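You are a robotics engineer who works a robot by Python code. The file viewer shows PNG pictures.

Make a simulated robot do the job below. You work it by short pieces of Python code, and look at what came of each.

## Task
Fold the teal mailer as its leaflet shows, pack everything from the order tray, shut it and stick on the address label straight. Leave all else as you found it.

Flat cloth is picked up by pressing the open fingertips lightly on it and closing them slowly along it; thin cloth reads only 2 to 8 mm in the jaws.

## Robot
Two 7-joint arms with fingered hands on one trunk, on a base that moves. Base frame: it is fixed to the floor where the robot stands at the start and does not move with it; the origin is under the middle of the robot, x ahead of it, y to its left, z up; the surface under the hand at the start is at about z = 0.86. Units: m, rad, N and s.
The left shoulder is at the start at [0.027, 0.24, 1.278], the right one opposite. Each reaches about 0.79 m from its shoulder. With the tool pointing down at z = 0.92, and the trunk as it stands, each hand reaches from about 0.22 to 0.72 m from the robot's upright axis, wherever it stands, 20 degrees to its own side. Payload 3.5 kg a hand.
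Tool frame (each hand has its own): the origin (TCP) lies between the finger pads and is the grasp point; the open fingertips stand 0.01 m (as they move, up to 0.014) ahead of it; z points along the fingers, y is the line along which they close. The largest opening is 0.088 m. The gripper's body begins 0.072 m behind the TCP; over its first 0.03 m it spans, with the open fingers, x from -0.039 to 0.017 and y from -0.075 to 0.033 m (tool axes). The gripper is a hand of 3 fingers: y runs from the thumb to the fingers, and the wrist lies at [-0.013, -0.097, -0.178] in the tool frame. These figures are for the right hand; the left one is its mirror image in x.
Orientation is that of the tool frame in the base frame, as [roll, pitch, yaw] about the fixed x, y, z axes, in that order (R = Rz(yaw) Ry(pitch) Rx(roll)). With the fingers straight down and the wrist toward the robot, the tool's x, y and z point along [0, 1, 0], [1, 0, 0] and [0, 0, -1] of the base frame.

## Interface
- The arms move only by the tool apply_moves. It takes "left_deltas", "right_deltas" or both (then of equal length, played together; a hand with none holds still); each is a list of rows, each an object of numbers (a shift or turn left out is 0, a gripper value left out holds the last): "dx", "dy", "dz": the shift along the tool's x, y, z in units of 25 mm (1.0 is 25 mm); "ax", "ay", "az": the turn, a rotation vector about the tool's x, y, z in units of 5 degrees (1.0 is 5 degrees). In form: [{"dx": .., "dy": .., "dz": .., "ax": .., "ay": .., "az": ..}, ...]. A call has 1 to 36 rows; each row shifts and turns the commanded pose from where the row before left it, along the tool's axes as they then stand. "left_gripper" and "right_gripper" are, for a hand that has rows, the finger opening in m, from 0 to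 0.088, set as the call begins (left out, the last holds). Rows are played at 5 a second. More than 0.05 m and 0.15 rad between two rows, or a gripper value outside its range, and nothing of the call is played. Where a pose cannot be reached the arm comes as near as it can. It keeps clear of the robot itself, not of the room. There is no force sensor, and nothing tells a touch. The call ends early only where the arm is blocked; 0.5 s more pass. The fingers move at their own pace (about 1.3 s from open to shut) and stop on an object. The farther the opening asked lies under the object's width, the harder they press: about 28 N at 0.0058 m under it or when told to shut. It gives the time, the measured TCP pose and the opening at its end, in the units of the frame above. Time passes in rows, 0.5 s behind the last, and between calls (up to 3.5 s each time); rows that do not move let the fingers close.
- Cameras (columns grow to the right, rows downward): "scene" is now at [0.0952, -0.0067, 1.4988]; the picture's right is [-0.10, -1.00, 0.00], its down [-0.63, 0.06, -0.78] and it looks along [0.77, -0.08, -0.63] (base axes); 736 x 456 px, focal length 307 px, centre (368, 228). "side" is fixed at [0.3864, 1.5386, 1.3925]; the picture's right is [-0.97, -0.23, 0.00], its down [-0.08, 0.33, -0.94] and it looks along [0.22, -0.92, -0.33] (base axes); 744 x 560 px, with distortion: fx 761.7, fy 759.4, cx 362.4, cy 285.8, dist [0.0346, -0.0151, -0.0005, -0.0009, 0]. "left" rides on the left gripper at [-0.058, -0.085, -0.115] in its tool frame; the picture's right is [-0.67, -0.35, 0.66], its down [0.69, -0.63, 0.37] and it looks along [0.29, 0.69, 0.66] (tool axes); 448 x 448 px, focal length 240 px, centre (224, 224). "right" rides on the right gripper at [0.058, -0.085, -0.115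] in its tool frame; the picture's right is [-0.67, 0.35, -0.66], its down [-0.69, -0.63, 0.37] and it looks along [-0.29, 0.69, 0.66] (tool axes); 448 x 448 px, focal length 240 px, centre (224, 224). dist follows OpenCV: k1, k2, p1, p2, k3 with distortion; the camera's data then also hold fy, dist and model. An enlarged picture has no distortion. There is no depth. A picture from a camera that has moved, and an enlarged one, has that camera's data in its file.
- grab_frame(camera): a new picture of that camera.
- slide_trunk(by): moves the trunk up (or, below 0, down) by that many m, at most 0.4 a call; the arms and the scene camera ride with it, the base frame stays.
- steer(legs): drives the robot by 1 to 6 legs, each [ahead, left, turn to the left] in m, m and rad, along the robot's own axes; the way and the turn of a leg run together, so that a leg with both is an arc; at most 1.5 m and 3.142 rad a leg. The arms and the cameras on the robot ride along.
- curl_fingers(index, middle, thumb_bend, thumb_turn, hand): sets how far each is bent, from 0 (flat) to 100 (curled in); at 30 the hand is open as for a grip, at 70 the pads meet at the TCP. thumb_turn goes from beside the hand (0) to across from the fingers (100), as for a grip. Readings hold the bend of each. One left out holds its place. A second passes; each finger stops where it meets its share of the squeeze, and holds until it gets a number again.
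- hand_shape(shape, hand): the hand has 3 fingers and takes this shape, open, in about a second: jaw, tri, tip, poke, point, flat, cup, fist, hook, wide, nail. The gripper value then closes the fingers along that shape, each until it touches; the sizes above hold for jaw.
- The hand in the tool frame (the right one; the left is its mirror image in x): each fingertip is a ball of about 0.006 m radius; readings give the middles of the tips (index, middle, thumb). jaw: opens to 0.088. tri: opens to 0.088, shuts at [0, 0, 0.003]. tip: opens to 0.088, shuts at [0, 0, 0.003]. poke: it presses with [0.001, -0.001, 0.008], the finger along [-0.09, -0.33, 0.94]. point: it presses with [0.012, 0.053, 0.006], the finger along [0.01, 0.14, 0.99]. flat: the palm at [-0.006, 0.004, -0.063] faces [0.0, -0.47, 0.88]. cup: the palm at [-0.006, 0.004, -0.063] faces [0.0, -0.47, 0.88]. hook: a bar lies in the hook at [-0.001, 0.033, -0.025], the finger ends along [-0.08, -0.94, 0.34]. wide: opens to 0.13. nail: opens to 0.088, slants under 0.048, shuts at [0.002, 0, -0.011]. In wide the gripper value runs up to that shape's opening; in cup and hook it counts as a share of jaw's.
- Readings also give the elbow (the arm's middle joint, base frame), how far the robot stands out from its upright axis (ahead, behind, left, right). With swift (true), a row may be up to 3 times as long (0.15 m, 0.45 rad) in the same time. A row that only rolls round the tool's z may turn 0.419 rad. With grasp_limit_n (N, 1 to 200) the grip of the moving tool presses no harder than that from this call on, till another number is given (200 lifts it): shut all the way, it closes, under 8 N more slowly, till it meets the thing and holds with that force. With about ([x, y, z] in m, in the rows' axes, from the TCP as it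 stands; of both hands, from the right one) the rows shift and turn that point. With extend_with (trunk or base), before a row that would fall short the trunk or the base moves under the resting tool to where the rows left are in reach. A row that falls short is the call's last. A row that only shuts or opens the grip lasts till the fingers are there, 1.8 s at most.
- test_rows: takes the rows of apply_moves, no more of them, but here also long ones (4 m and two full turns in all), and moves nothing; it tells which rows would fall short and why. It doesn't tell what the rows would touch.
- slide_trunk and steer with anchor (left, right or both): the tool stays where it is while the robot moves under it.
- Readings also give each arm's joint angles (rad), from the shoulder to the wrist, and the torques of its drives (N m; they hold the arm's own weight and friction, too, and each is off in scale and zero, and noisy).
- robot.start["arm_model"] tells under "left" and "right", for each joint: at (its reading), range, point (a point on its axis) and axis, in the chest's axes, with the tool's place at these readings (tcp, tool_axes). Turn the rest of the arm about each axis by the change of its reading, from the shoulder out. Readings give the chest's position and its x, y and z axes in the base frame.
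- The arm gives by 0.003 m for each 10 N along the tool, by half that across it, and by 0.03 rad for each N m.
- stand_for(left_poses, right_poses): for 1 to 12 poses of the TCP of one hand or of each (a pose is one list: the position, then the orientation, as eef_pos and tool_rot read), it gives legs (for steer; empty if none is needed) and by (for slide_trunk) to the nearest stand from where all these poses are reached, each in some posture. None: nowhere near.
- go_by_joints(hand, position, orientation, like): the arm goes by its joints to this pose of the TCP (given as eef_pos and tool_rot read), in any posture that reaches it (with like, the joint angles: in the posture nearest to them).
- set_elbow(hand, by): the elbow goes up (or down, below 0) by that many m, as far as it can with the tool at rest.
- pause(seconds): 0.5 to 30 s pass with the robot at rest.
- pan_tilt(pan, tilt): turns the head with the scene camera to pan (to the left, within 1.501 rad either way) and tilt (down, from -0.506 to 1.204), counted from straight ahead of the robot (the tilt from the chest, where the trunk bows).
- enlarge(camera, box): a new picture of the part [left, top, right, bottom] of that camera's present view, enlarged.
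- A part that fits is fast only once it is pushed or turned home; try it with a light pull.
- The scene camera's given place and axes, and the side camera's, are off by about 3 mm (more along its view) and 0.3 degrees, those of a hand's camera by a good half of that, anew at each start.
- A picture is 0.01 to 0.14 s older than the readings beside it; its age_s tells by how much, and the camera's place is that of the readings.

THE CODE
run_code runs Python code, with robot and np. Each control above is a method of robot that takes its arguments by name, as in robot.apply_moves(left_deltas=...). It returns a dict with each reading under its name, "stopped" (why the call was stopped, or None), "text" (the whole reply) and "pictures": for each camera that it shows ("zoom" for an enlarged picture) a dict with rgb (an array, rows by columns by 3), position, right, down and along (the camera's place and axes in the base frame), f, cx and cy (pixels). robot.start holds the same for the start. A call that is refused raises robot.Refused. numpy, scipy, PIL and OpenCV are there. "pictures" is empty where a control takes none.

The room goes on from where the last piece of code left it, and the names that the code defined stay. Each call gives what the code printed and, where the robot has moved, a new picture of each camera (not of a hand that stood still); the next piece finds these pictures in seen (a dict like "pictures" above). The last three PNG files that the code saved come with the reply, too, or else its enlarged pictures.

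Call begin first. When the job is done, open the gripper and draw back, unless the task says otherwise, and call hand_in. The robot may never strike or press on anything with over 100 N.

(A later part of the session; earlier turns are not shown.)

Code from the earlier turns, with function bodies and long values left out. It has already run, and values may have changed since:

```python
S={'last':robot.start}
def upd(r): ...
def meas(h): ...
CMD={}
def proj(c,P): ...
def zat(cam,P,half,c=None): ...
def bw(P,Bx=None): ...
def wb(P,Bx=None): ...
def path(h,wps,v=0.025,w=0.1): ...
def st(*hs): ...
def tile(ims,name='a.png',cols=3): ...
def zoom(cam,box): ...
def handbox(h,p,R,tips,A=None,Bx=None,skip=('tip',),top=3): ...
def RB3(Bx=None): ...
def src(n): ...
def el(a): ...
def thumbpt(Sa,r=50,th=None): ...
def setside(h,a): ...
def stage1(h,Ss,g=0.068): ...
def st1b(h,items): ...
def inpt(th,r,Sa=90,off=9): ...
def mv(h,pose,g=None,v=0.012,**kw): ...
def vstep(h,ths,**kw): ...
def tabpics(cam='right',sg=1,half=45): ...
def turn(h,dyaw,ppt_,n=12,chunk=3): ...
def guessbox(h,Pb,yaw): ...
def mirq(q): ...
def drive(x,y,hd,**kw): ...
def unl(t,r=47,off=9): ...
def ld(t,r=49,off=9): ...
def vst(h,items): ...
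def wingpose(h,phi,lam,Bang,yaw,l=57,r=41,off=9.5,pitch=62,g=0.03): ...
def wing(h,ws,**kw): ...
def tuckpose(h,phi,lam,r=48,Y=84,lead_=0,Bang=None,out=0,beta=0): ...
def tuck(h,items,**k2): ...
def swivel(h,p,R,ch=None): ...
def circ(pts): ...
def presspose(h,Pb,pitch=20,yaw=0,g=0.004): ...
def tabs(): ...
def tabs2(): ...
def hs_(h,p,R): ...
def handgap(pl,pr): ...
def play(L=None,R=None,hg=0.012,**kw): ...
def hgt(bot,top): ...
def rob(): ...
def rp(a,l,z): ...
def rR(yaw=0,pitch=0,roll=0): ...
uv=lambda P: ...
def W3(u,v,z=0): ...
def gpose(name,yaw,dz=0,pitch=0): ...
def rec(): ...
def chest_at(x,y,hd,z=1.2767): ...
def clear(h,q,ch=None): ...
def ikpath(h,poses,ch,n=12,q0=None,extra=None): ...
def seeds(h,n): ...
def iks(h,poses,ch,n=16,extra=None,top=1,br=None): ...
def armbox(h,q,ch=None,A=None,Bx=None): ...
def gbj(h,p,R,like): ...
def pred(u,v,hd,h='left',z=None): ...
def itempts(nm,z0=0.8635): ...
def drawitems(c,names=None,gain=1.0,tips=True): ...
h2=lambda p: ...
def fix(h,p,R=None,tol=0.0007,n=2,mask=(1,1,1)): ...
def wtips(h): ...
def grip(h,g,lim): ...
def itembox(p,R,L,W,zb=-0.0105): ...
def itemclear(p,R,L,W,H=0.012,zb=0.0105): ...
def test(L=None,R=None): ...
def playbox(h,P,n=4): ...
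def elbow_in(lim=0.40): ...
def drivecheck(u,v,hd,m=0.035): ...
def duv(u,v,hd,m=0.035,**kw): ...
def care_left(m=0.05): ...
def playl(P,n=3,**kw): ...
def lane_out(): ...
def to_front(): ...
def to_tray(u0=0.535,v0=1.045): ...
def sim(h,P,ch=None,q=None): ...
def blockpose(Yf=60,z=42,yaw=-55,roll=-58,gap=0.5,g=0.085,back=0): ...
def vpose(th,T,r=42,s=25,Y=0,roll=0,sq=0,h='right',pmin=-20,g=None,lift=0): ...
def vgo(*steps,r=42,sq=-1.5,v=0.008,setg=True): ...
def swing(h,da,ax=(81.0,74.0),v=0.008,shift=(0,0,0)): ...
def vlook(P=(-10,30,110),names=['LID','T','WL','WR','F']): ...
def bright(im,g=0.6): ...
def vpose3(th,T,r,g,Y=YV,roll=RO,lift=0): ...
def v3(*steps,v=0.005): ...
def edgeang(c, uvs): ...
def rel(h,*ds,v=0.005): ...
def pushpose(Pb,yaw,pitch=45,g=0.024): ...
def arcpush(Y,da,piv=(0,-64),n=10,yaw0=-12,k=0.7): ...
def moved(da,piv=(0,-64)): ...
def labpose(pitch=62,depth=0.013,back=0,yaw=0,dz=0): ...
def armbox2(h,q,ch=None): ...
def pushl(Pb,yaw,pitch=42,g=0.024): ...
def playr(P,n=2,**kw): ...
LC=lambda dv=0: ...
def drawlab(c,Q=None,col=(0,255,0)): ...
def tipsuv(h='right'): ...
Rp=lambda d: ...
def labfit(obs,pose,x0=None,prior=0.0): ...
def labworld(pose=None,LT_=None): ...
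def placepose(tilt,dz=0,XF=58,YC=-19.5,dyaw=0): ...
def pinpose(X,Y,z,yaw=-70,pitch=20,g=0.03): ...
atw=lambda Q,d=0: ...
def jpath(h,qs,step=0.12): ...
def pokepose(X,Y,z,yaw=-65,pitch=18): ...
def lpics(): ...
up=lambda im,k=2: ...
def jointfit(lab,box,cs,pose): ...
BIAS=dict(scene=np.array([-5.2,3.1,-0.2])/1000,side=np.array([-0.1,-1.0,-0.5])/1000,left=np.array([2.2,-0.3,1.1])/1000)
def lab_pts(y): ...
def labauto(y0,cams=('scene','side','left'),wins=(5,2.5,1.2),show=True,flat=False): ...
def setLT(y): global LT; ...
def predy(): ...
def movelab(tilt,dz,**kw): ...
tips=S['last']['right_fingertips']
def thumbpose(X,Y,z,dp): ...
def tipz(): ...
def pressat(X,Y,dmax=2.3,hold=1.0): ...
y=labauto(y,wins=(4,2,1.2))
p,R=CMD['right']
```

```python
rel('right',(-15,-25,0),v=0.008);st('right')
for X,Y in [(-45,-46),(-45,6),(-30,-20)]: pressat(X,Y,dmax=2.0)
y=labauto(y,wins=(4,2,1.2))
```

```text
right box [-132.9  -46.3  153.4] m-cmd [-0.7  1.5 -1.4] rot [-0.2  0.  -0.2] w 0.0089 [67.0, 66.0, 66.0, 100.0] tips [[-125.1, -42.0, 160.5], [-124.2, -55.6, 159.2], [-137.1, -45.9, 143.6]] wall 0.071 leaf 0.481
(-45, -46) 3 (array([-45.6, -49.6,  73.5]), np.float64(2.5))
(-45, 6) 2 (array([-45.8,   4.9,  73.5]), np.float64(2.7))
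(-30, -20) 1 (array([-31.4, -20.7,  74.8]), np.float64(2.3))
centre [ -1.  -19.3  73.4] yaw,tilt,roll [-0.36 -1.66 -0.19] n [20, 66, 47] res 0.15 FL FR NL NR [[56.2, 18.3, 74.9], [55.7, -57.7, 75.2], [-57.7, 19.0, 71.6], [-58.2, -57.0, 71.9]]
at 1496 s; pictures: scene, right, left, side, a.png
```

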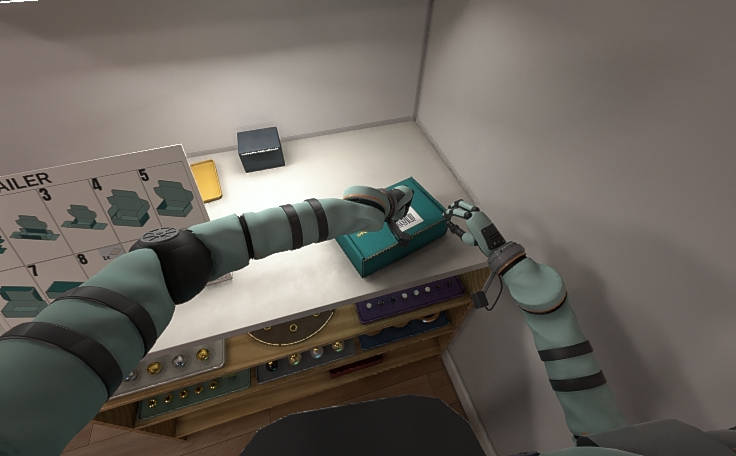

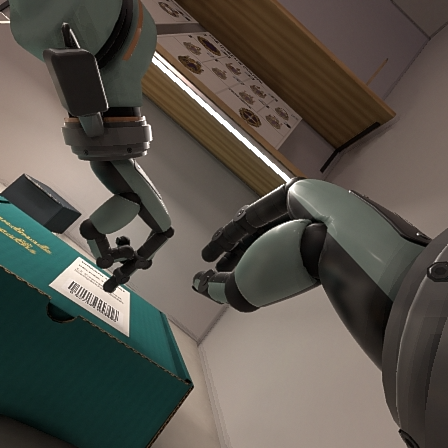

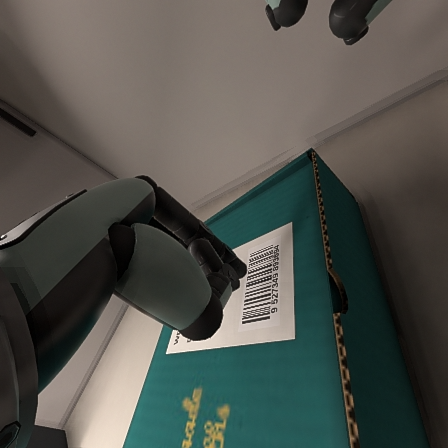

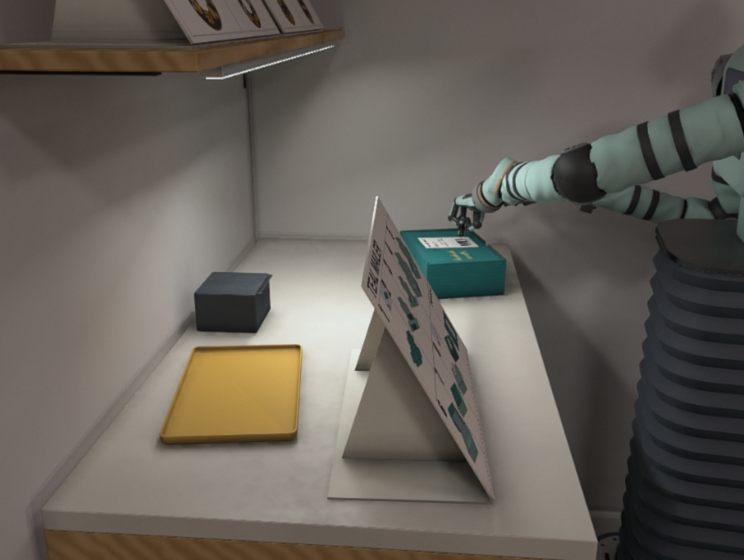

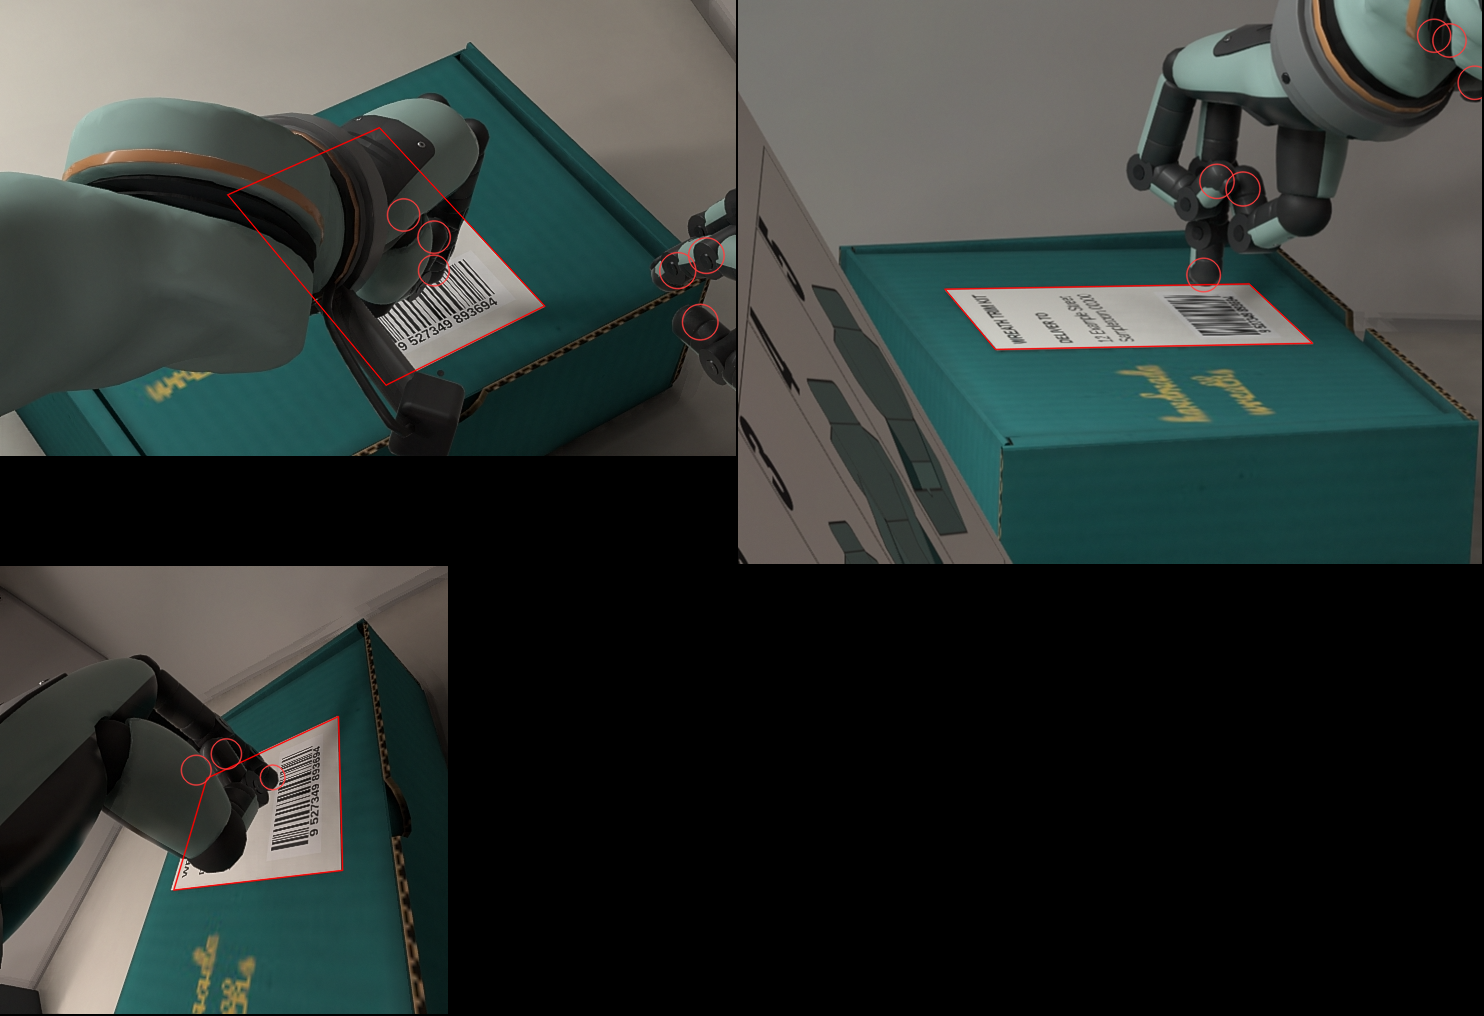

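```python
def sidez(): return zat('side',bw((5,-20,75)),62)
p,R=pokepose(-6,-19.6,87);play(L=path('left',[(p,R)],v=0.012));fix('left',p,mask=(1,1,0),n=1)
a=sidez();ya=labauto(y,cams=('scene','side'),wins=(3,1.2),show=False)
rel('left',(0,0,-10.3),v=0.003);print(tipz())
for k in range(3):
    t,d=tipz()
    if d>0.5: break
    rel('left',(0,0,-0.7),v=0.001);print(tipz())
rel('left',(6,0,0),v=0.001);print(tipz());st('left')
rel('left',(0,0,12),v=0.003)
b=sidez();yb=labauto(y,cams=('scene','side'),wins=(5,3,1.2),show=False)
df=np.clip(128+2*(b['rgb'].astype(int)-a['rgb'].astype(int)),0,255).astype(np.uint8)
tile([a['rgb'],b['rgb'],df],cols=2)
```

```text
centre [ -1.4 -19.3  73.2] yaw,tilt,roll [-0.32 -1.72 -0.15] n [26, 66] res 0.06 FL FR NL NR [[55.8, 18.3, 74.8], [55.4, -57.7, 75.0], [-58.1, 19.0, 71.4], [-58.5, -57.0, 71.6]]
(array([ -6.7, -19.4,  76.3]), np.float64(-0.4))
(array([ -6.4, -19.3,  76. ]), np.float64(-0.0))
(array([ -8. , -21. ,  75.1]), np.float64(0.1))
(array([ -8.2, -20.7,  74.7]), np.float64(0.6))
(array([ -1.1, -18.9,  76.2]), np.float64(0.4))
left box [  0.5 -17.   77.4] m-cmd [-0.7  0.6  0.4] rot [-0.  -0.  -0.1] w 0.0 [71.0, 93.0, 100.0, 100.0] tips [[-1.1, -18.9, 76.2], [1.9, -0.9, 113.7], [-9.6, -6.9, 108.9]] wall 0.212 leaf 0.225
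centre [ -1.3 -19.3  73.2] yaw,tilt,roll [-0.28 -1.72 -0.16] n [29, 66] res 0.04 FL FR NL NR [[55.8, 18.4, 74.8], [55.5, -57.6, 75.0], [-58.1, 18.9, 71.4], [-58.5, -57.0, 71.6]]
at 1503 s; pictures: scene, left, side, a.png
```

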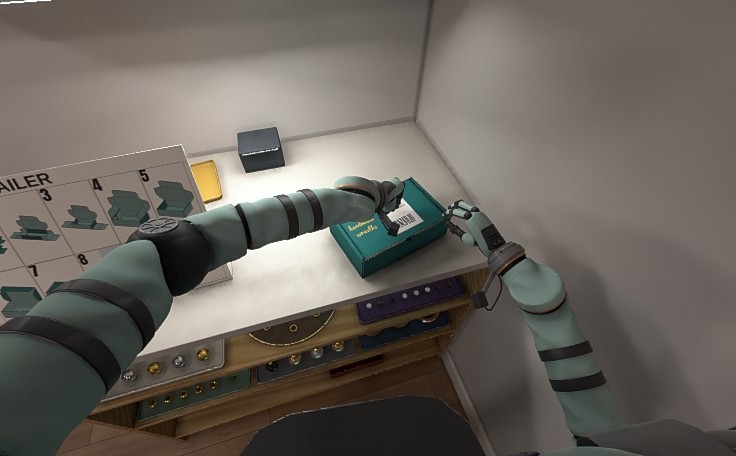

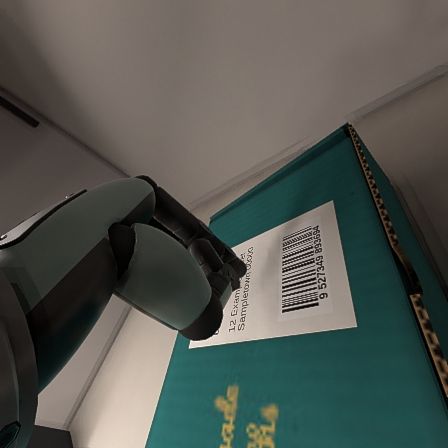

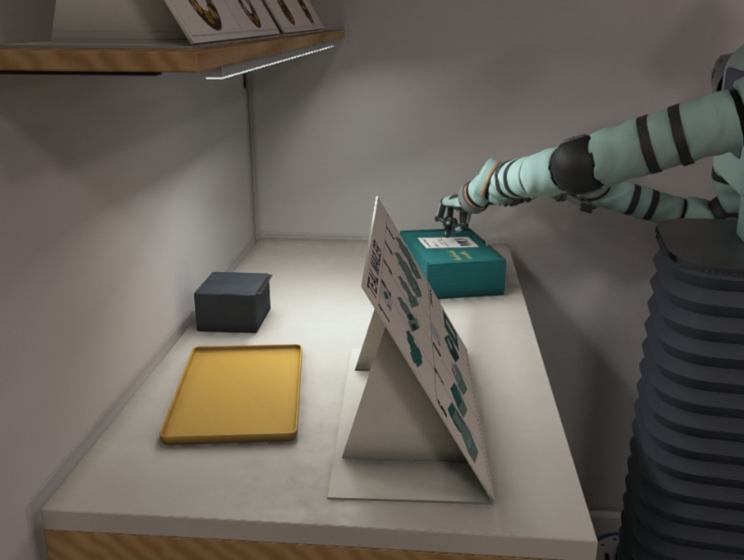

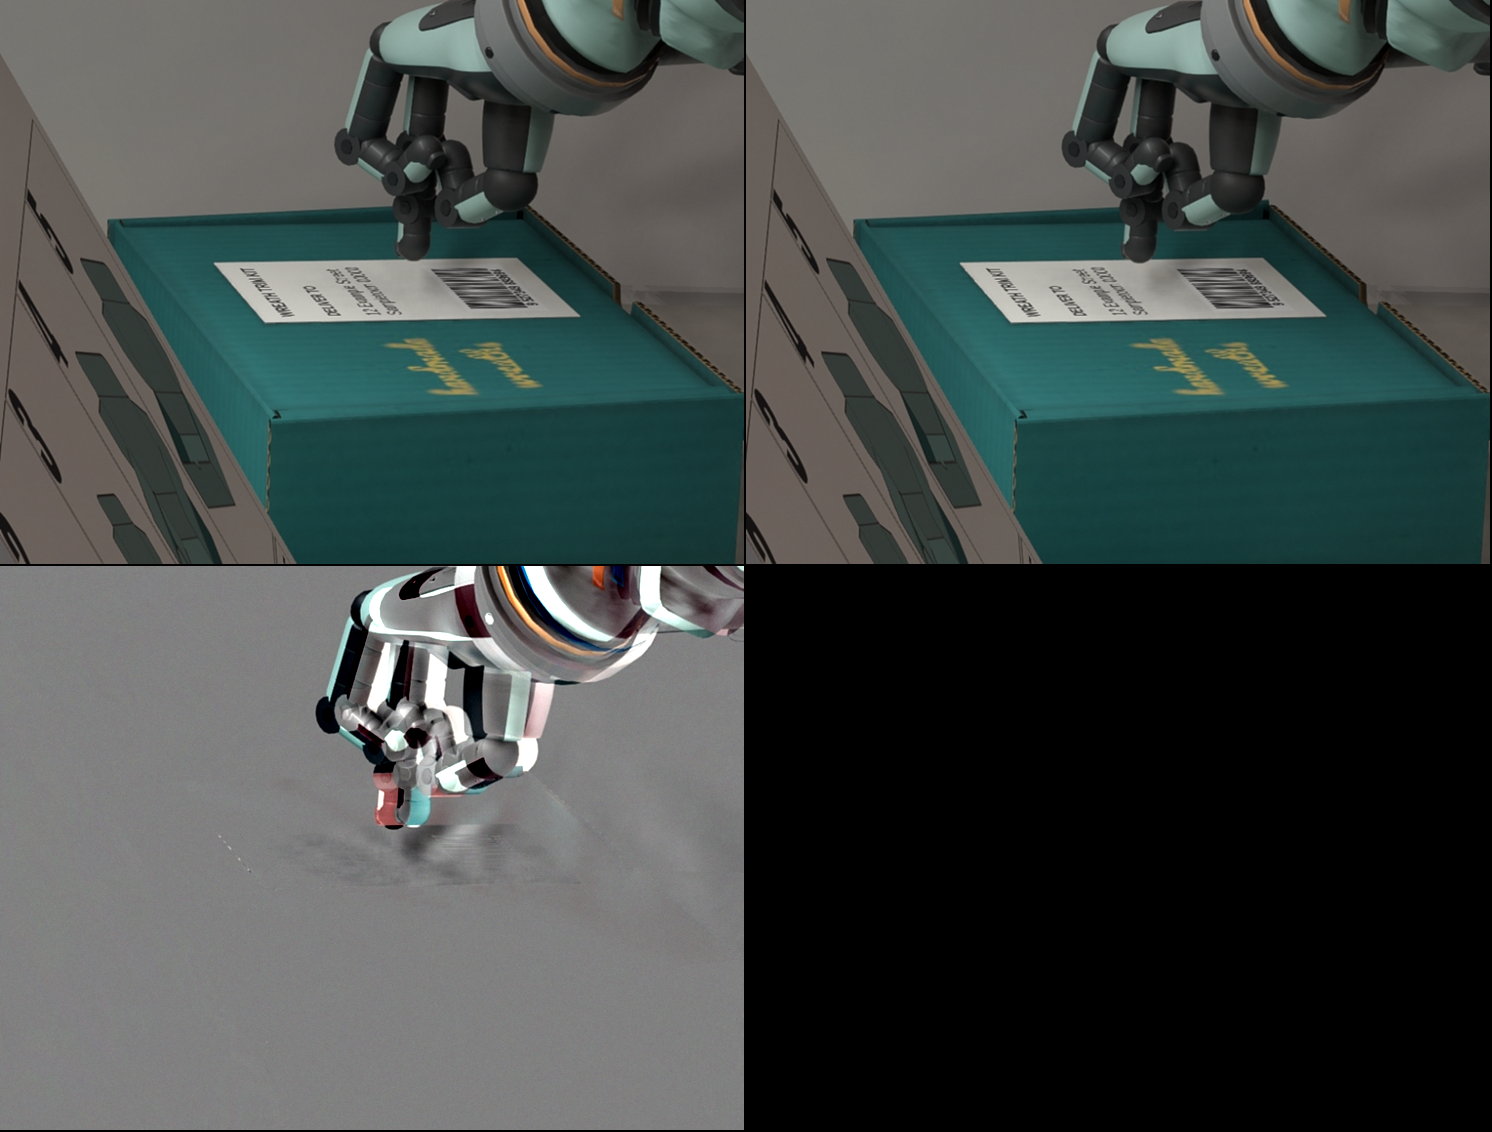

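```python
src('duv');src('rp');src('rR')
p,R=CMD['left']
W=[(p+np.array([0,0,0.05]),R),(p+RB3()@np.array([-0.05,0.11,0.10]),R)]
P=path('left',W,v=0.015);s=sim('left',P);print(s)
assert s[0]<0.002 and s[1]['leaf']>0.06
play(L=P)
upd(robot.hand_shape(shape='jaw',hand='left'))
st()
print(handbox('right',*CMD['right'],[[0.005,0.049,0.002],[-0.009,0.05,0.003],[0,-0.05,0.001]],skip=(),top=3))
print({k:v for k,v in S['last'].items() if 'out' in k or 'base' in k})
```

```text
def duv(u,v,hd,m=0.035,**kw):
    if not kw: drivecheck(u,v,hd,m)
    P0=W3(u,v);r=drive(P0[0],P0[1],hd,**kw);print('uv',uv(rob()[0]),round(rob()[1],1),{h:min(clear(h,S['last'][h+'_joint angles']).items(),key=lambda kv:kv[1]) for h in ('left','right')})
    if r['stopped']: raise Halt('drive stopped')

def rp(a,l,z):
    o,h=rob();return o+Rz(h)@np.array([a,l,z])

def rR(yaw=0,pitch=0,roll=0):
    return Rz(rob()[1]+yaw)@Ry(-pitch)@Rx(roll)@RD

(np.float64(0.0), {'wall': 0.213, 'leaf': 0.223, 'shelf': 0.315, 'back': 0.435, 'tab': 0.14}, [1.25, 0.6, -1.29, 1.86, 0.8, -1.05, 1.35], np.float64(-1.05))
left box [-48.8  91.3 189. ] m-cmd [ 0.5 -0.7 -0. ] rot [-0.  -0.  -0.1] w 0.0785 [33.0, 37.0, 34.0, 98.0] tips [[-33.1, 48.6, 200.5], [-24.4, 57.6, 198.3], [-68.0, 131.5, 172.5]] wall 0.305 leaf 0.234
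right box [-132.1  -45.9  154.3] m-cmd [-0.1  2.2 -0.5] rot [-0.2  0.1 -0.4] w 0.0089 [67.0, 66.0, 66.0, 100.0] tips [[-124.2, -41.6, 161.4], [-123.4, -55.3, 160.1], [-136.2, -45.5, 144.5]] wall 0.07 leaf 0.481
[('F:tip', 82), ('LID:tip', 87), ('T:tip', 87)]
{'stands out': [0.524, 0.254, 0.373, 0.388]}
at 1509 s; pictures: scene, left, side
```

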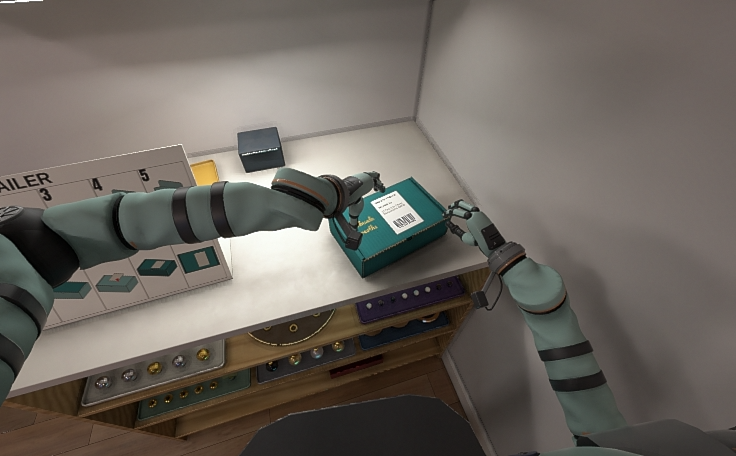

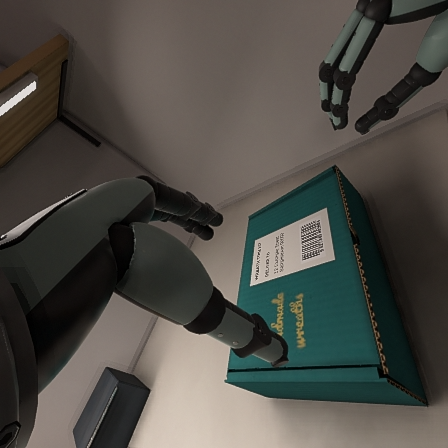

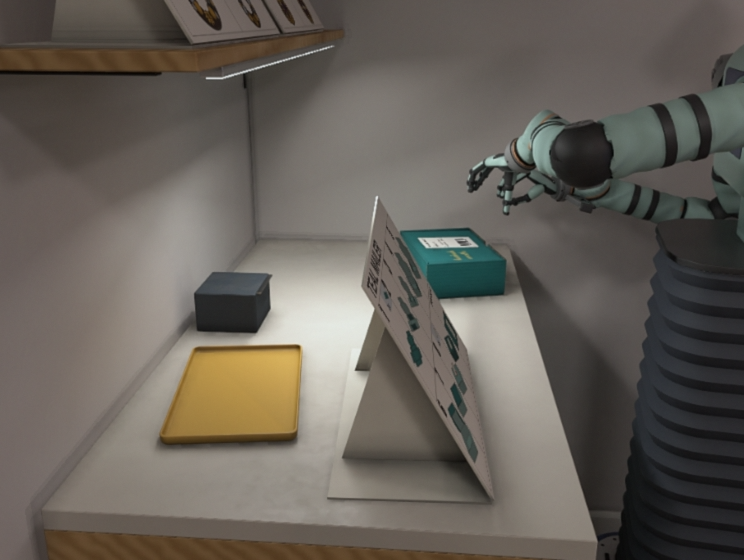

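```python
upd(robot.hand_shape(shape='jaw',hand='right'));st('right')
import cv2
c=zat('scene',bw((0,0,72)),80);c=dict(c);c['position']=np.array(c['position'])+BIAS['scene']
# top-down view of the lid
s=2.5;Xs=np.arange(100,-100,-1/s);Ys=np.arange(150,-150,-1/s);XX,YY=np.meshgrid(Xs,Ys,indexing='ij')
Pw=bw(np.stack([XX.ravel(),YY.ravel(),73.2+0.03*XX.ravel()],1));uvv=proj(c,Pw).reshape(len(Xs),len(Ys),2).astype(np.float32)
top=cv2.remap(c['rgb'],uvv[...,0],uvv[...,1],cv2.INTER_LINEAR)
z=zoom('scene',[150,222,245,281])
tile([top,z['rgb'],c['rgb']],cols=2)
y=labauto(y,cams=('scene','side'),wins=(3,1.2),show=False)
```

```text
right box [-132.1  -45.9  154.3] m-cmd [-0.1  2.2 -0.5] rot [-0.2  0.1 -0.4] w 0.0751 [35.0, 36.0, 39.0, 98.0] tips [[-105.0, -42.7, 189.1], [-105.3, -57.7, 188.2], [-152.4, -44.4, 117.1]] wall 0.07 leaf 0.481
centre [ -1.3 -19.4  73.2] yaw,tilt,roll [-0.35 -1.71 -0.11] n [68, 68] res 0.05 FL FR NL NR [[55.9, 18.2, 74.8], [55.4, -57.8, 75.0], [-58.1, 18.9, 71.4], [-58.5, -57.1, 71.6]]
at 1510 s; pictures: scene, right, left, side, a.png
```

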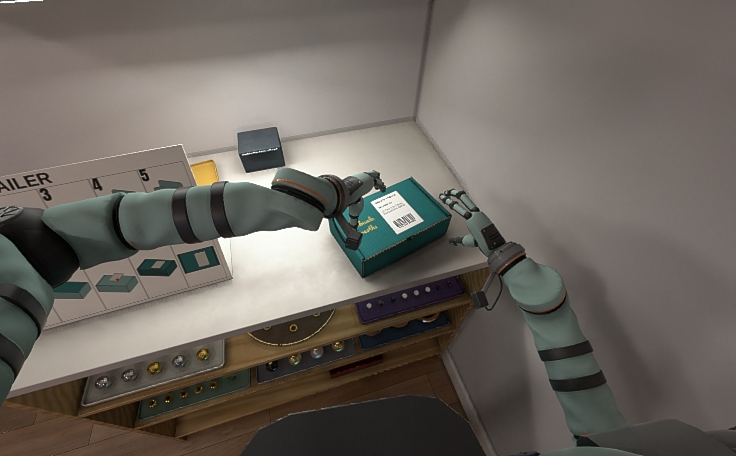

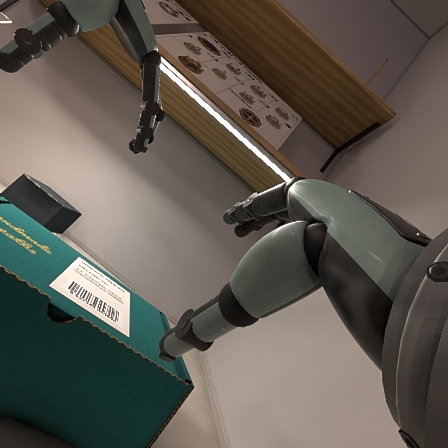

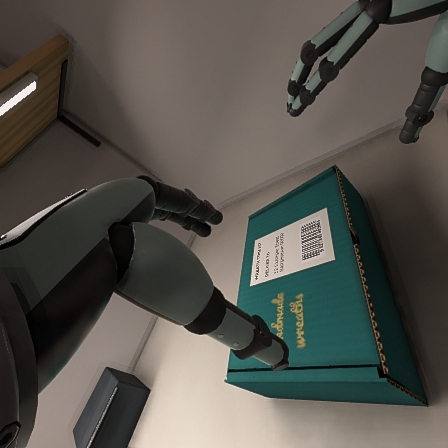

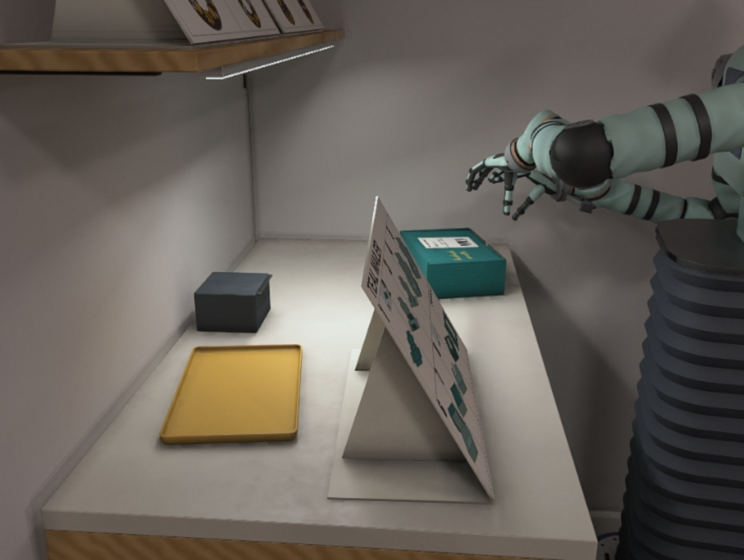

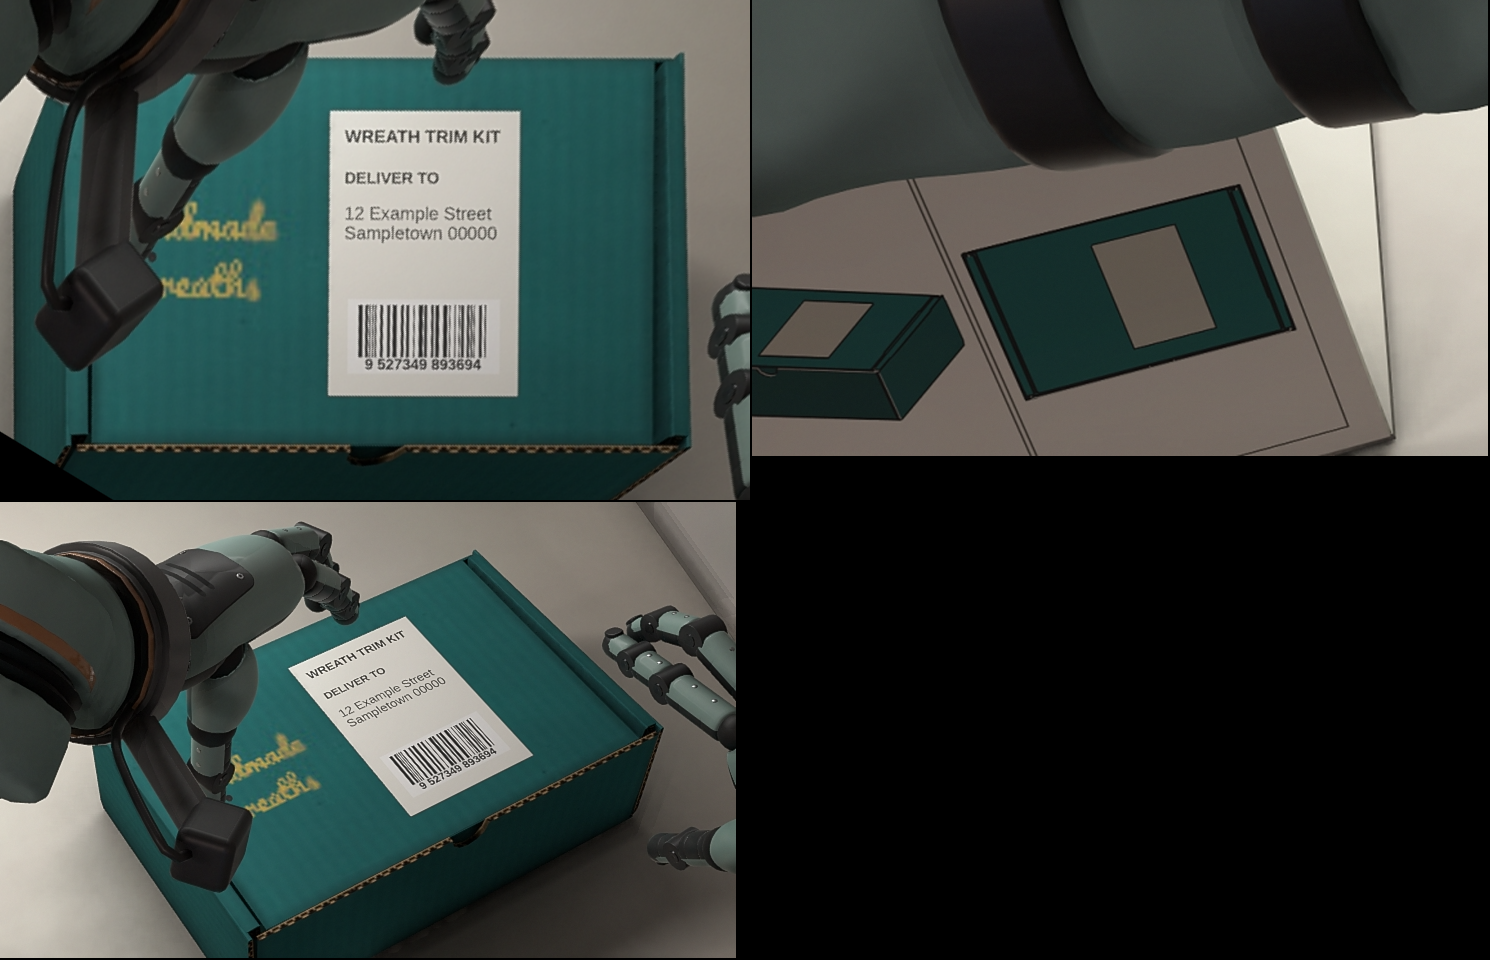

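```python
print(uv(rob()[0]),rob()[1])
duv(-0.10,0.16,rob()[1])
upd(robot.pause(seconds=10))
st()
a=robot.start['pictures']['side']['rgb'];b=robot.grab_frame(camera='side')['pictures']['side']['rgb']
df=np.clip(128+2*(b.astype(int)-a.astype(int)),0,255).astype(np.uint8)
c1=zat('scene',bw((0,0,50)),75);c2=zat('side',bw((0,0,50)),75)
tile([a,b,df],name='a.png',cols=2);tile([c1['rgb'],c2['rgb']],name='b.png',cols=2)
y=labauto(y,cams=('side',),wins=(3,1.2),show=False)
```

```text
(0.03, 0.124) -0.2291831180523293
robot [-0.1167, 0.1479, -0.01]
uv (-0.095, 0.163) -0.6 {'left': ('tab', 0.24), 'right': ('wall', 0.107)}
left box [-165.6  158.7  188.2] m-cmd [ 0.8 -0.9 -0.3] rot [0. 0. 0.] w 0.0854 [32.0, 30.0, 33.0, 97.0] tips [[-150.4, 114.1, 201.4], [-136.8, 118.1, 201.4], [-185.5, 201.1, 171.6]] wall 0.339 leaf 0.346
right box [-247.1   20.2  155.3] m-cmd [2.2 0.6 0.7] rot [ 0.   0.  -0.1] w 0.0831 [30.0, 30.0, 33.0, 97.0] tips [[-218.7, 22.8, 195.6], [-217.7, 8.5, 195.6], [-272.8, 22.4, 113.1]] wall 0.106 leaf 0.498
centre [  0.1 -15.   74.6] yaw,tilt,roll [-0.04 -1.79 -0.14] n [68] res 0.01 FL FR NL NR [[57.1, 22.9, 76.3], [57.0, -53.1, 76.4], [-56.9, 23.0, 72.7], [-56.9, -53.0, 72.9]]
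at 1522 s; pictures: scene, right, left, side, a.png, b.png
```

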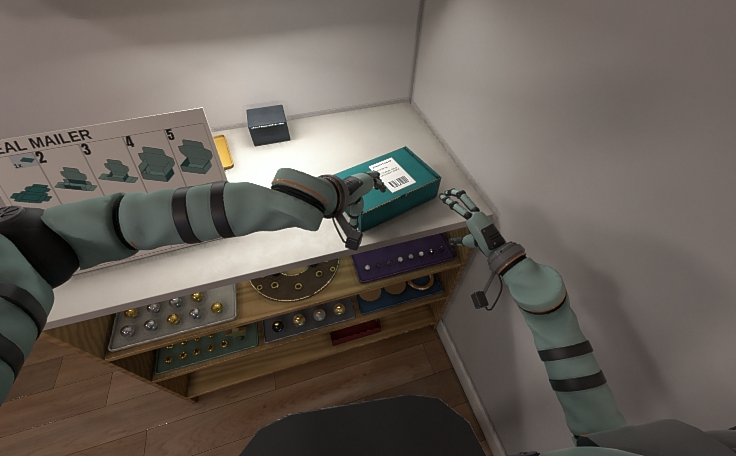

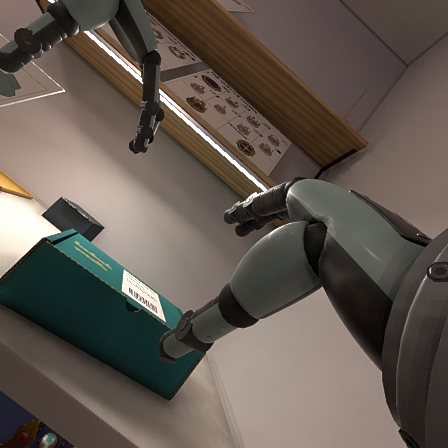

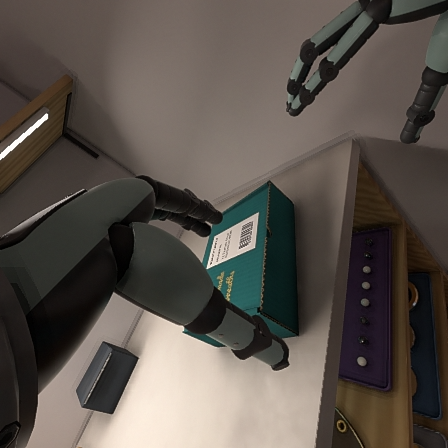

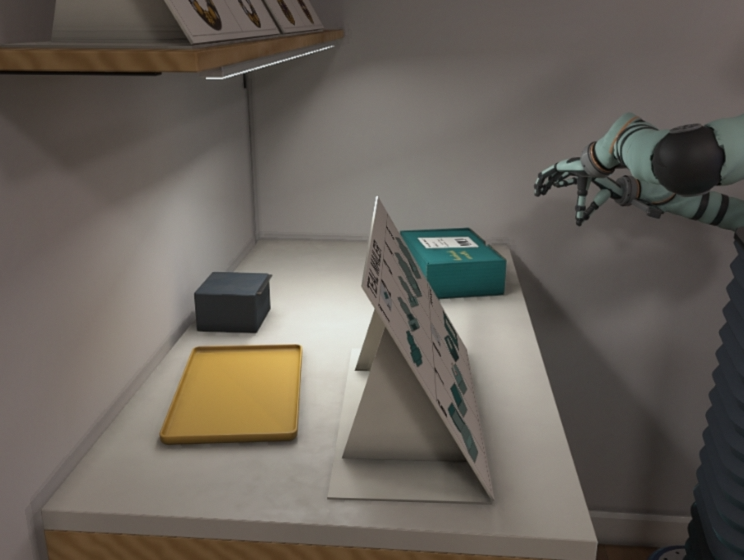

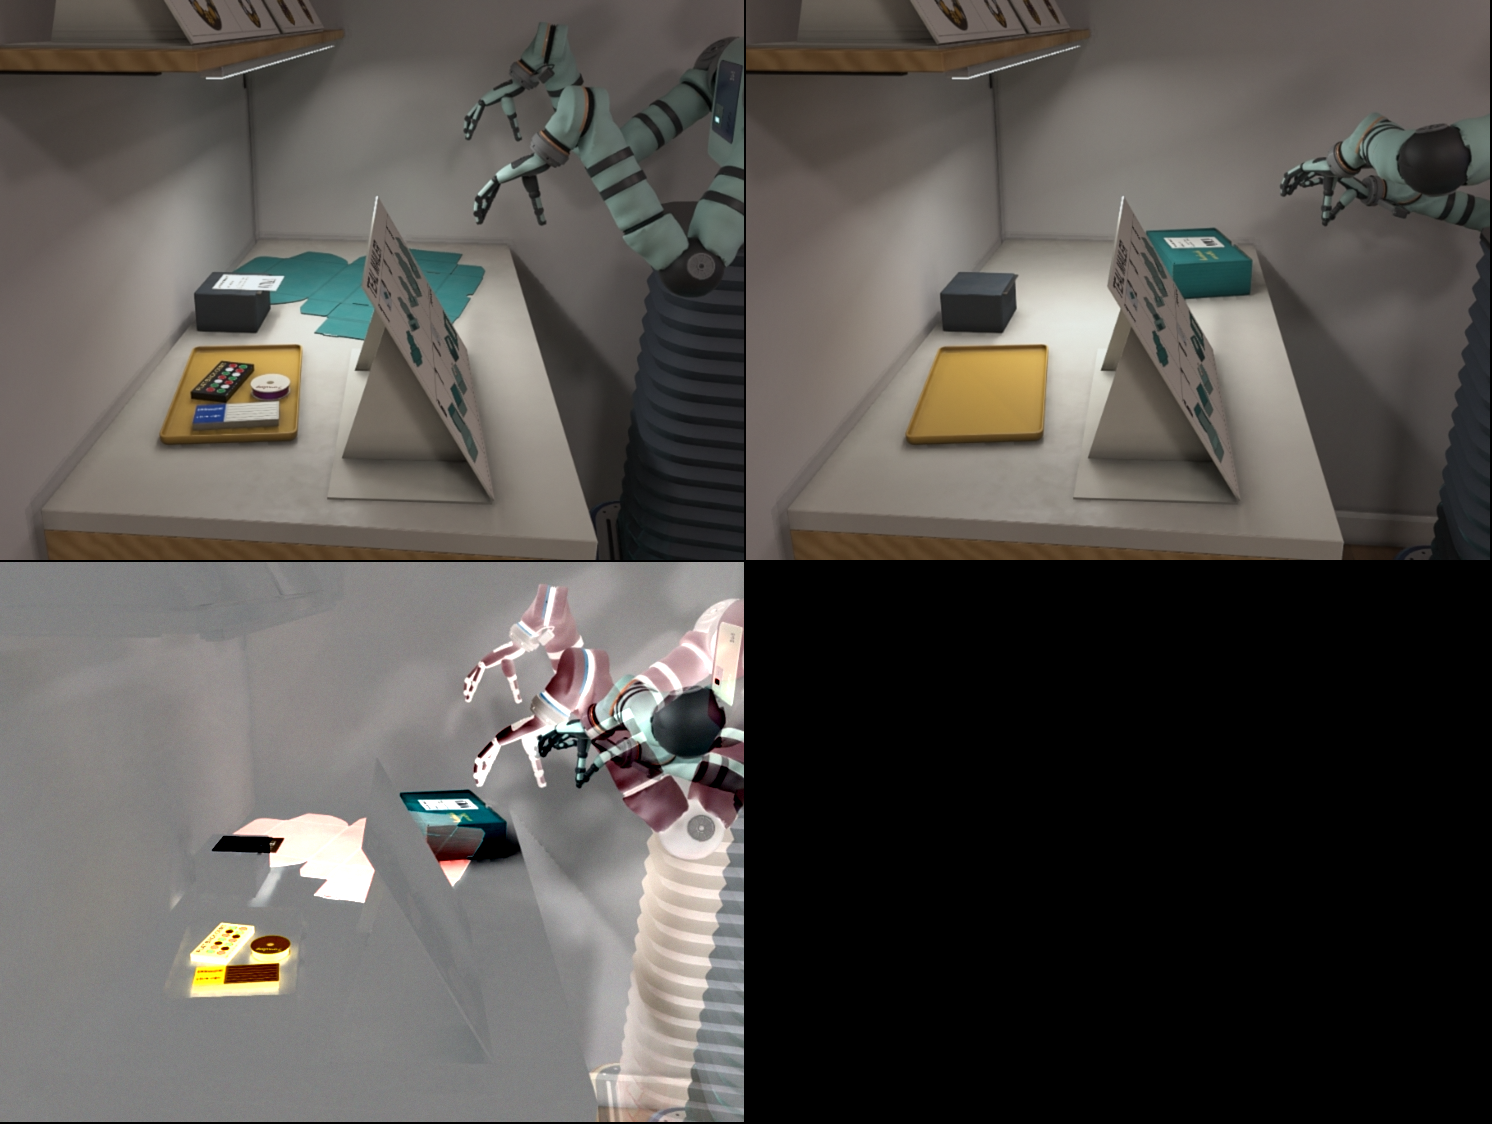

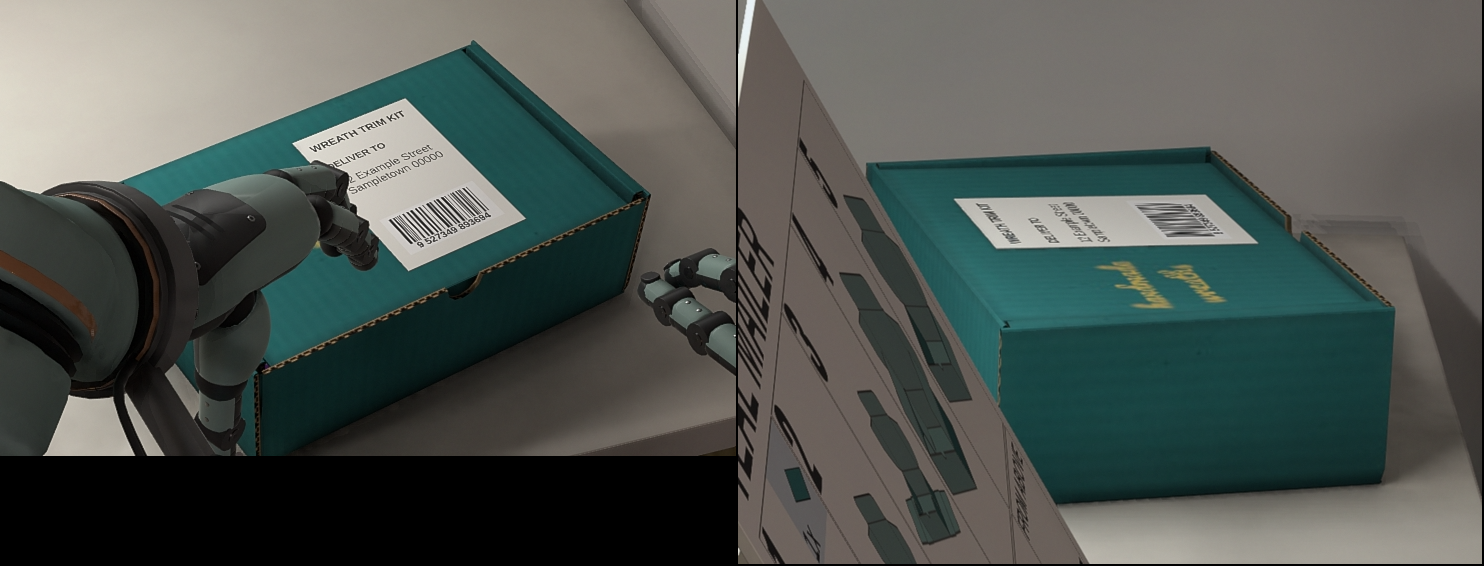

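Request:
hand_in()

```text
Handed in.
```

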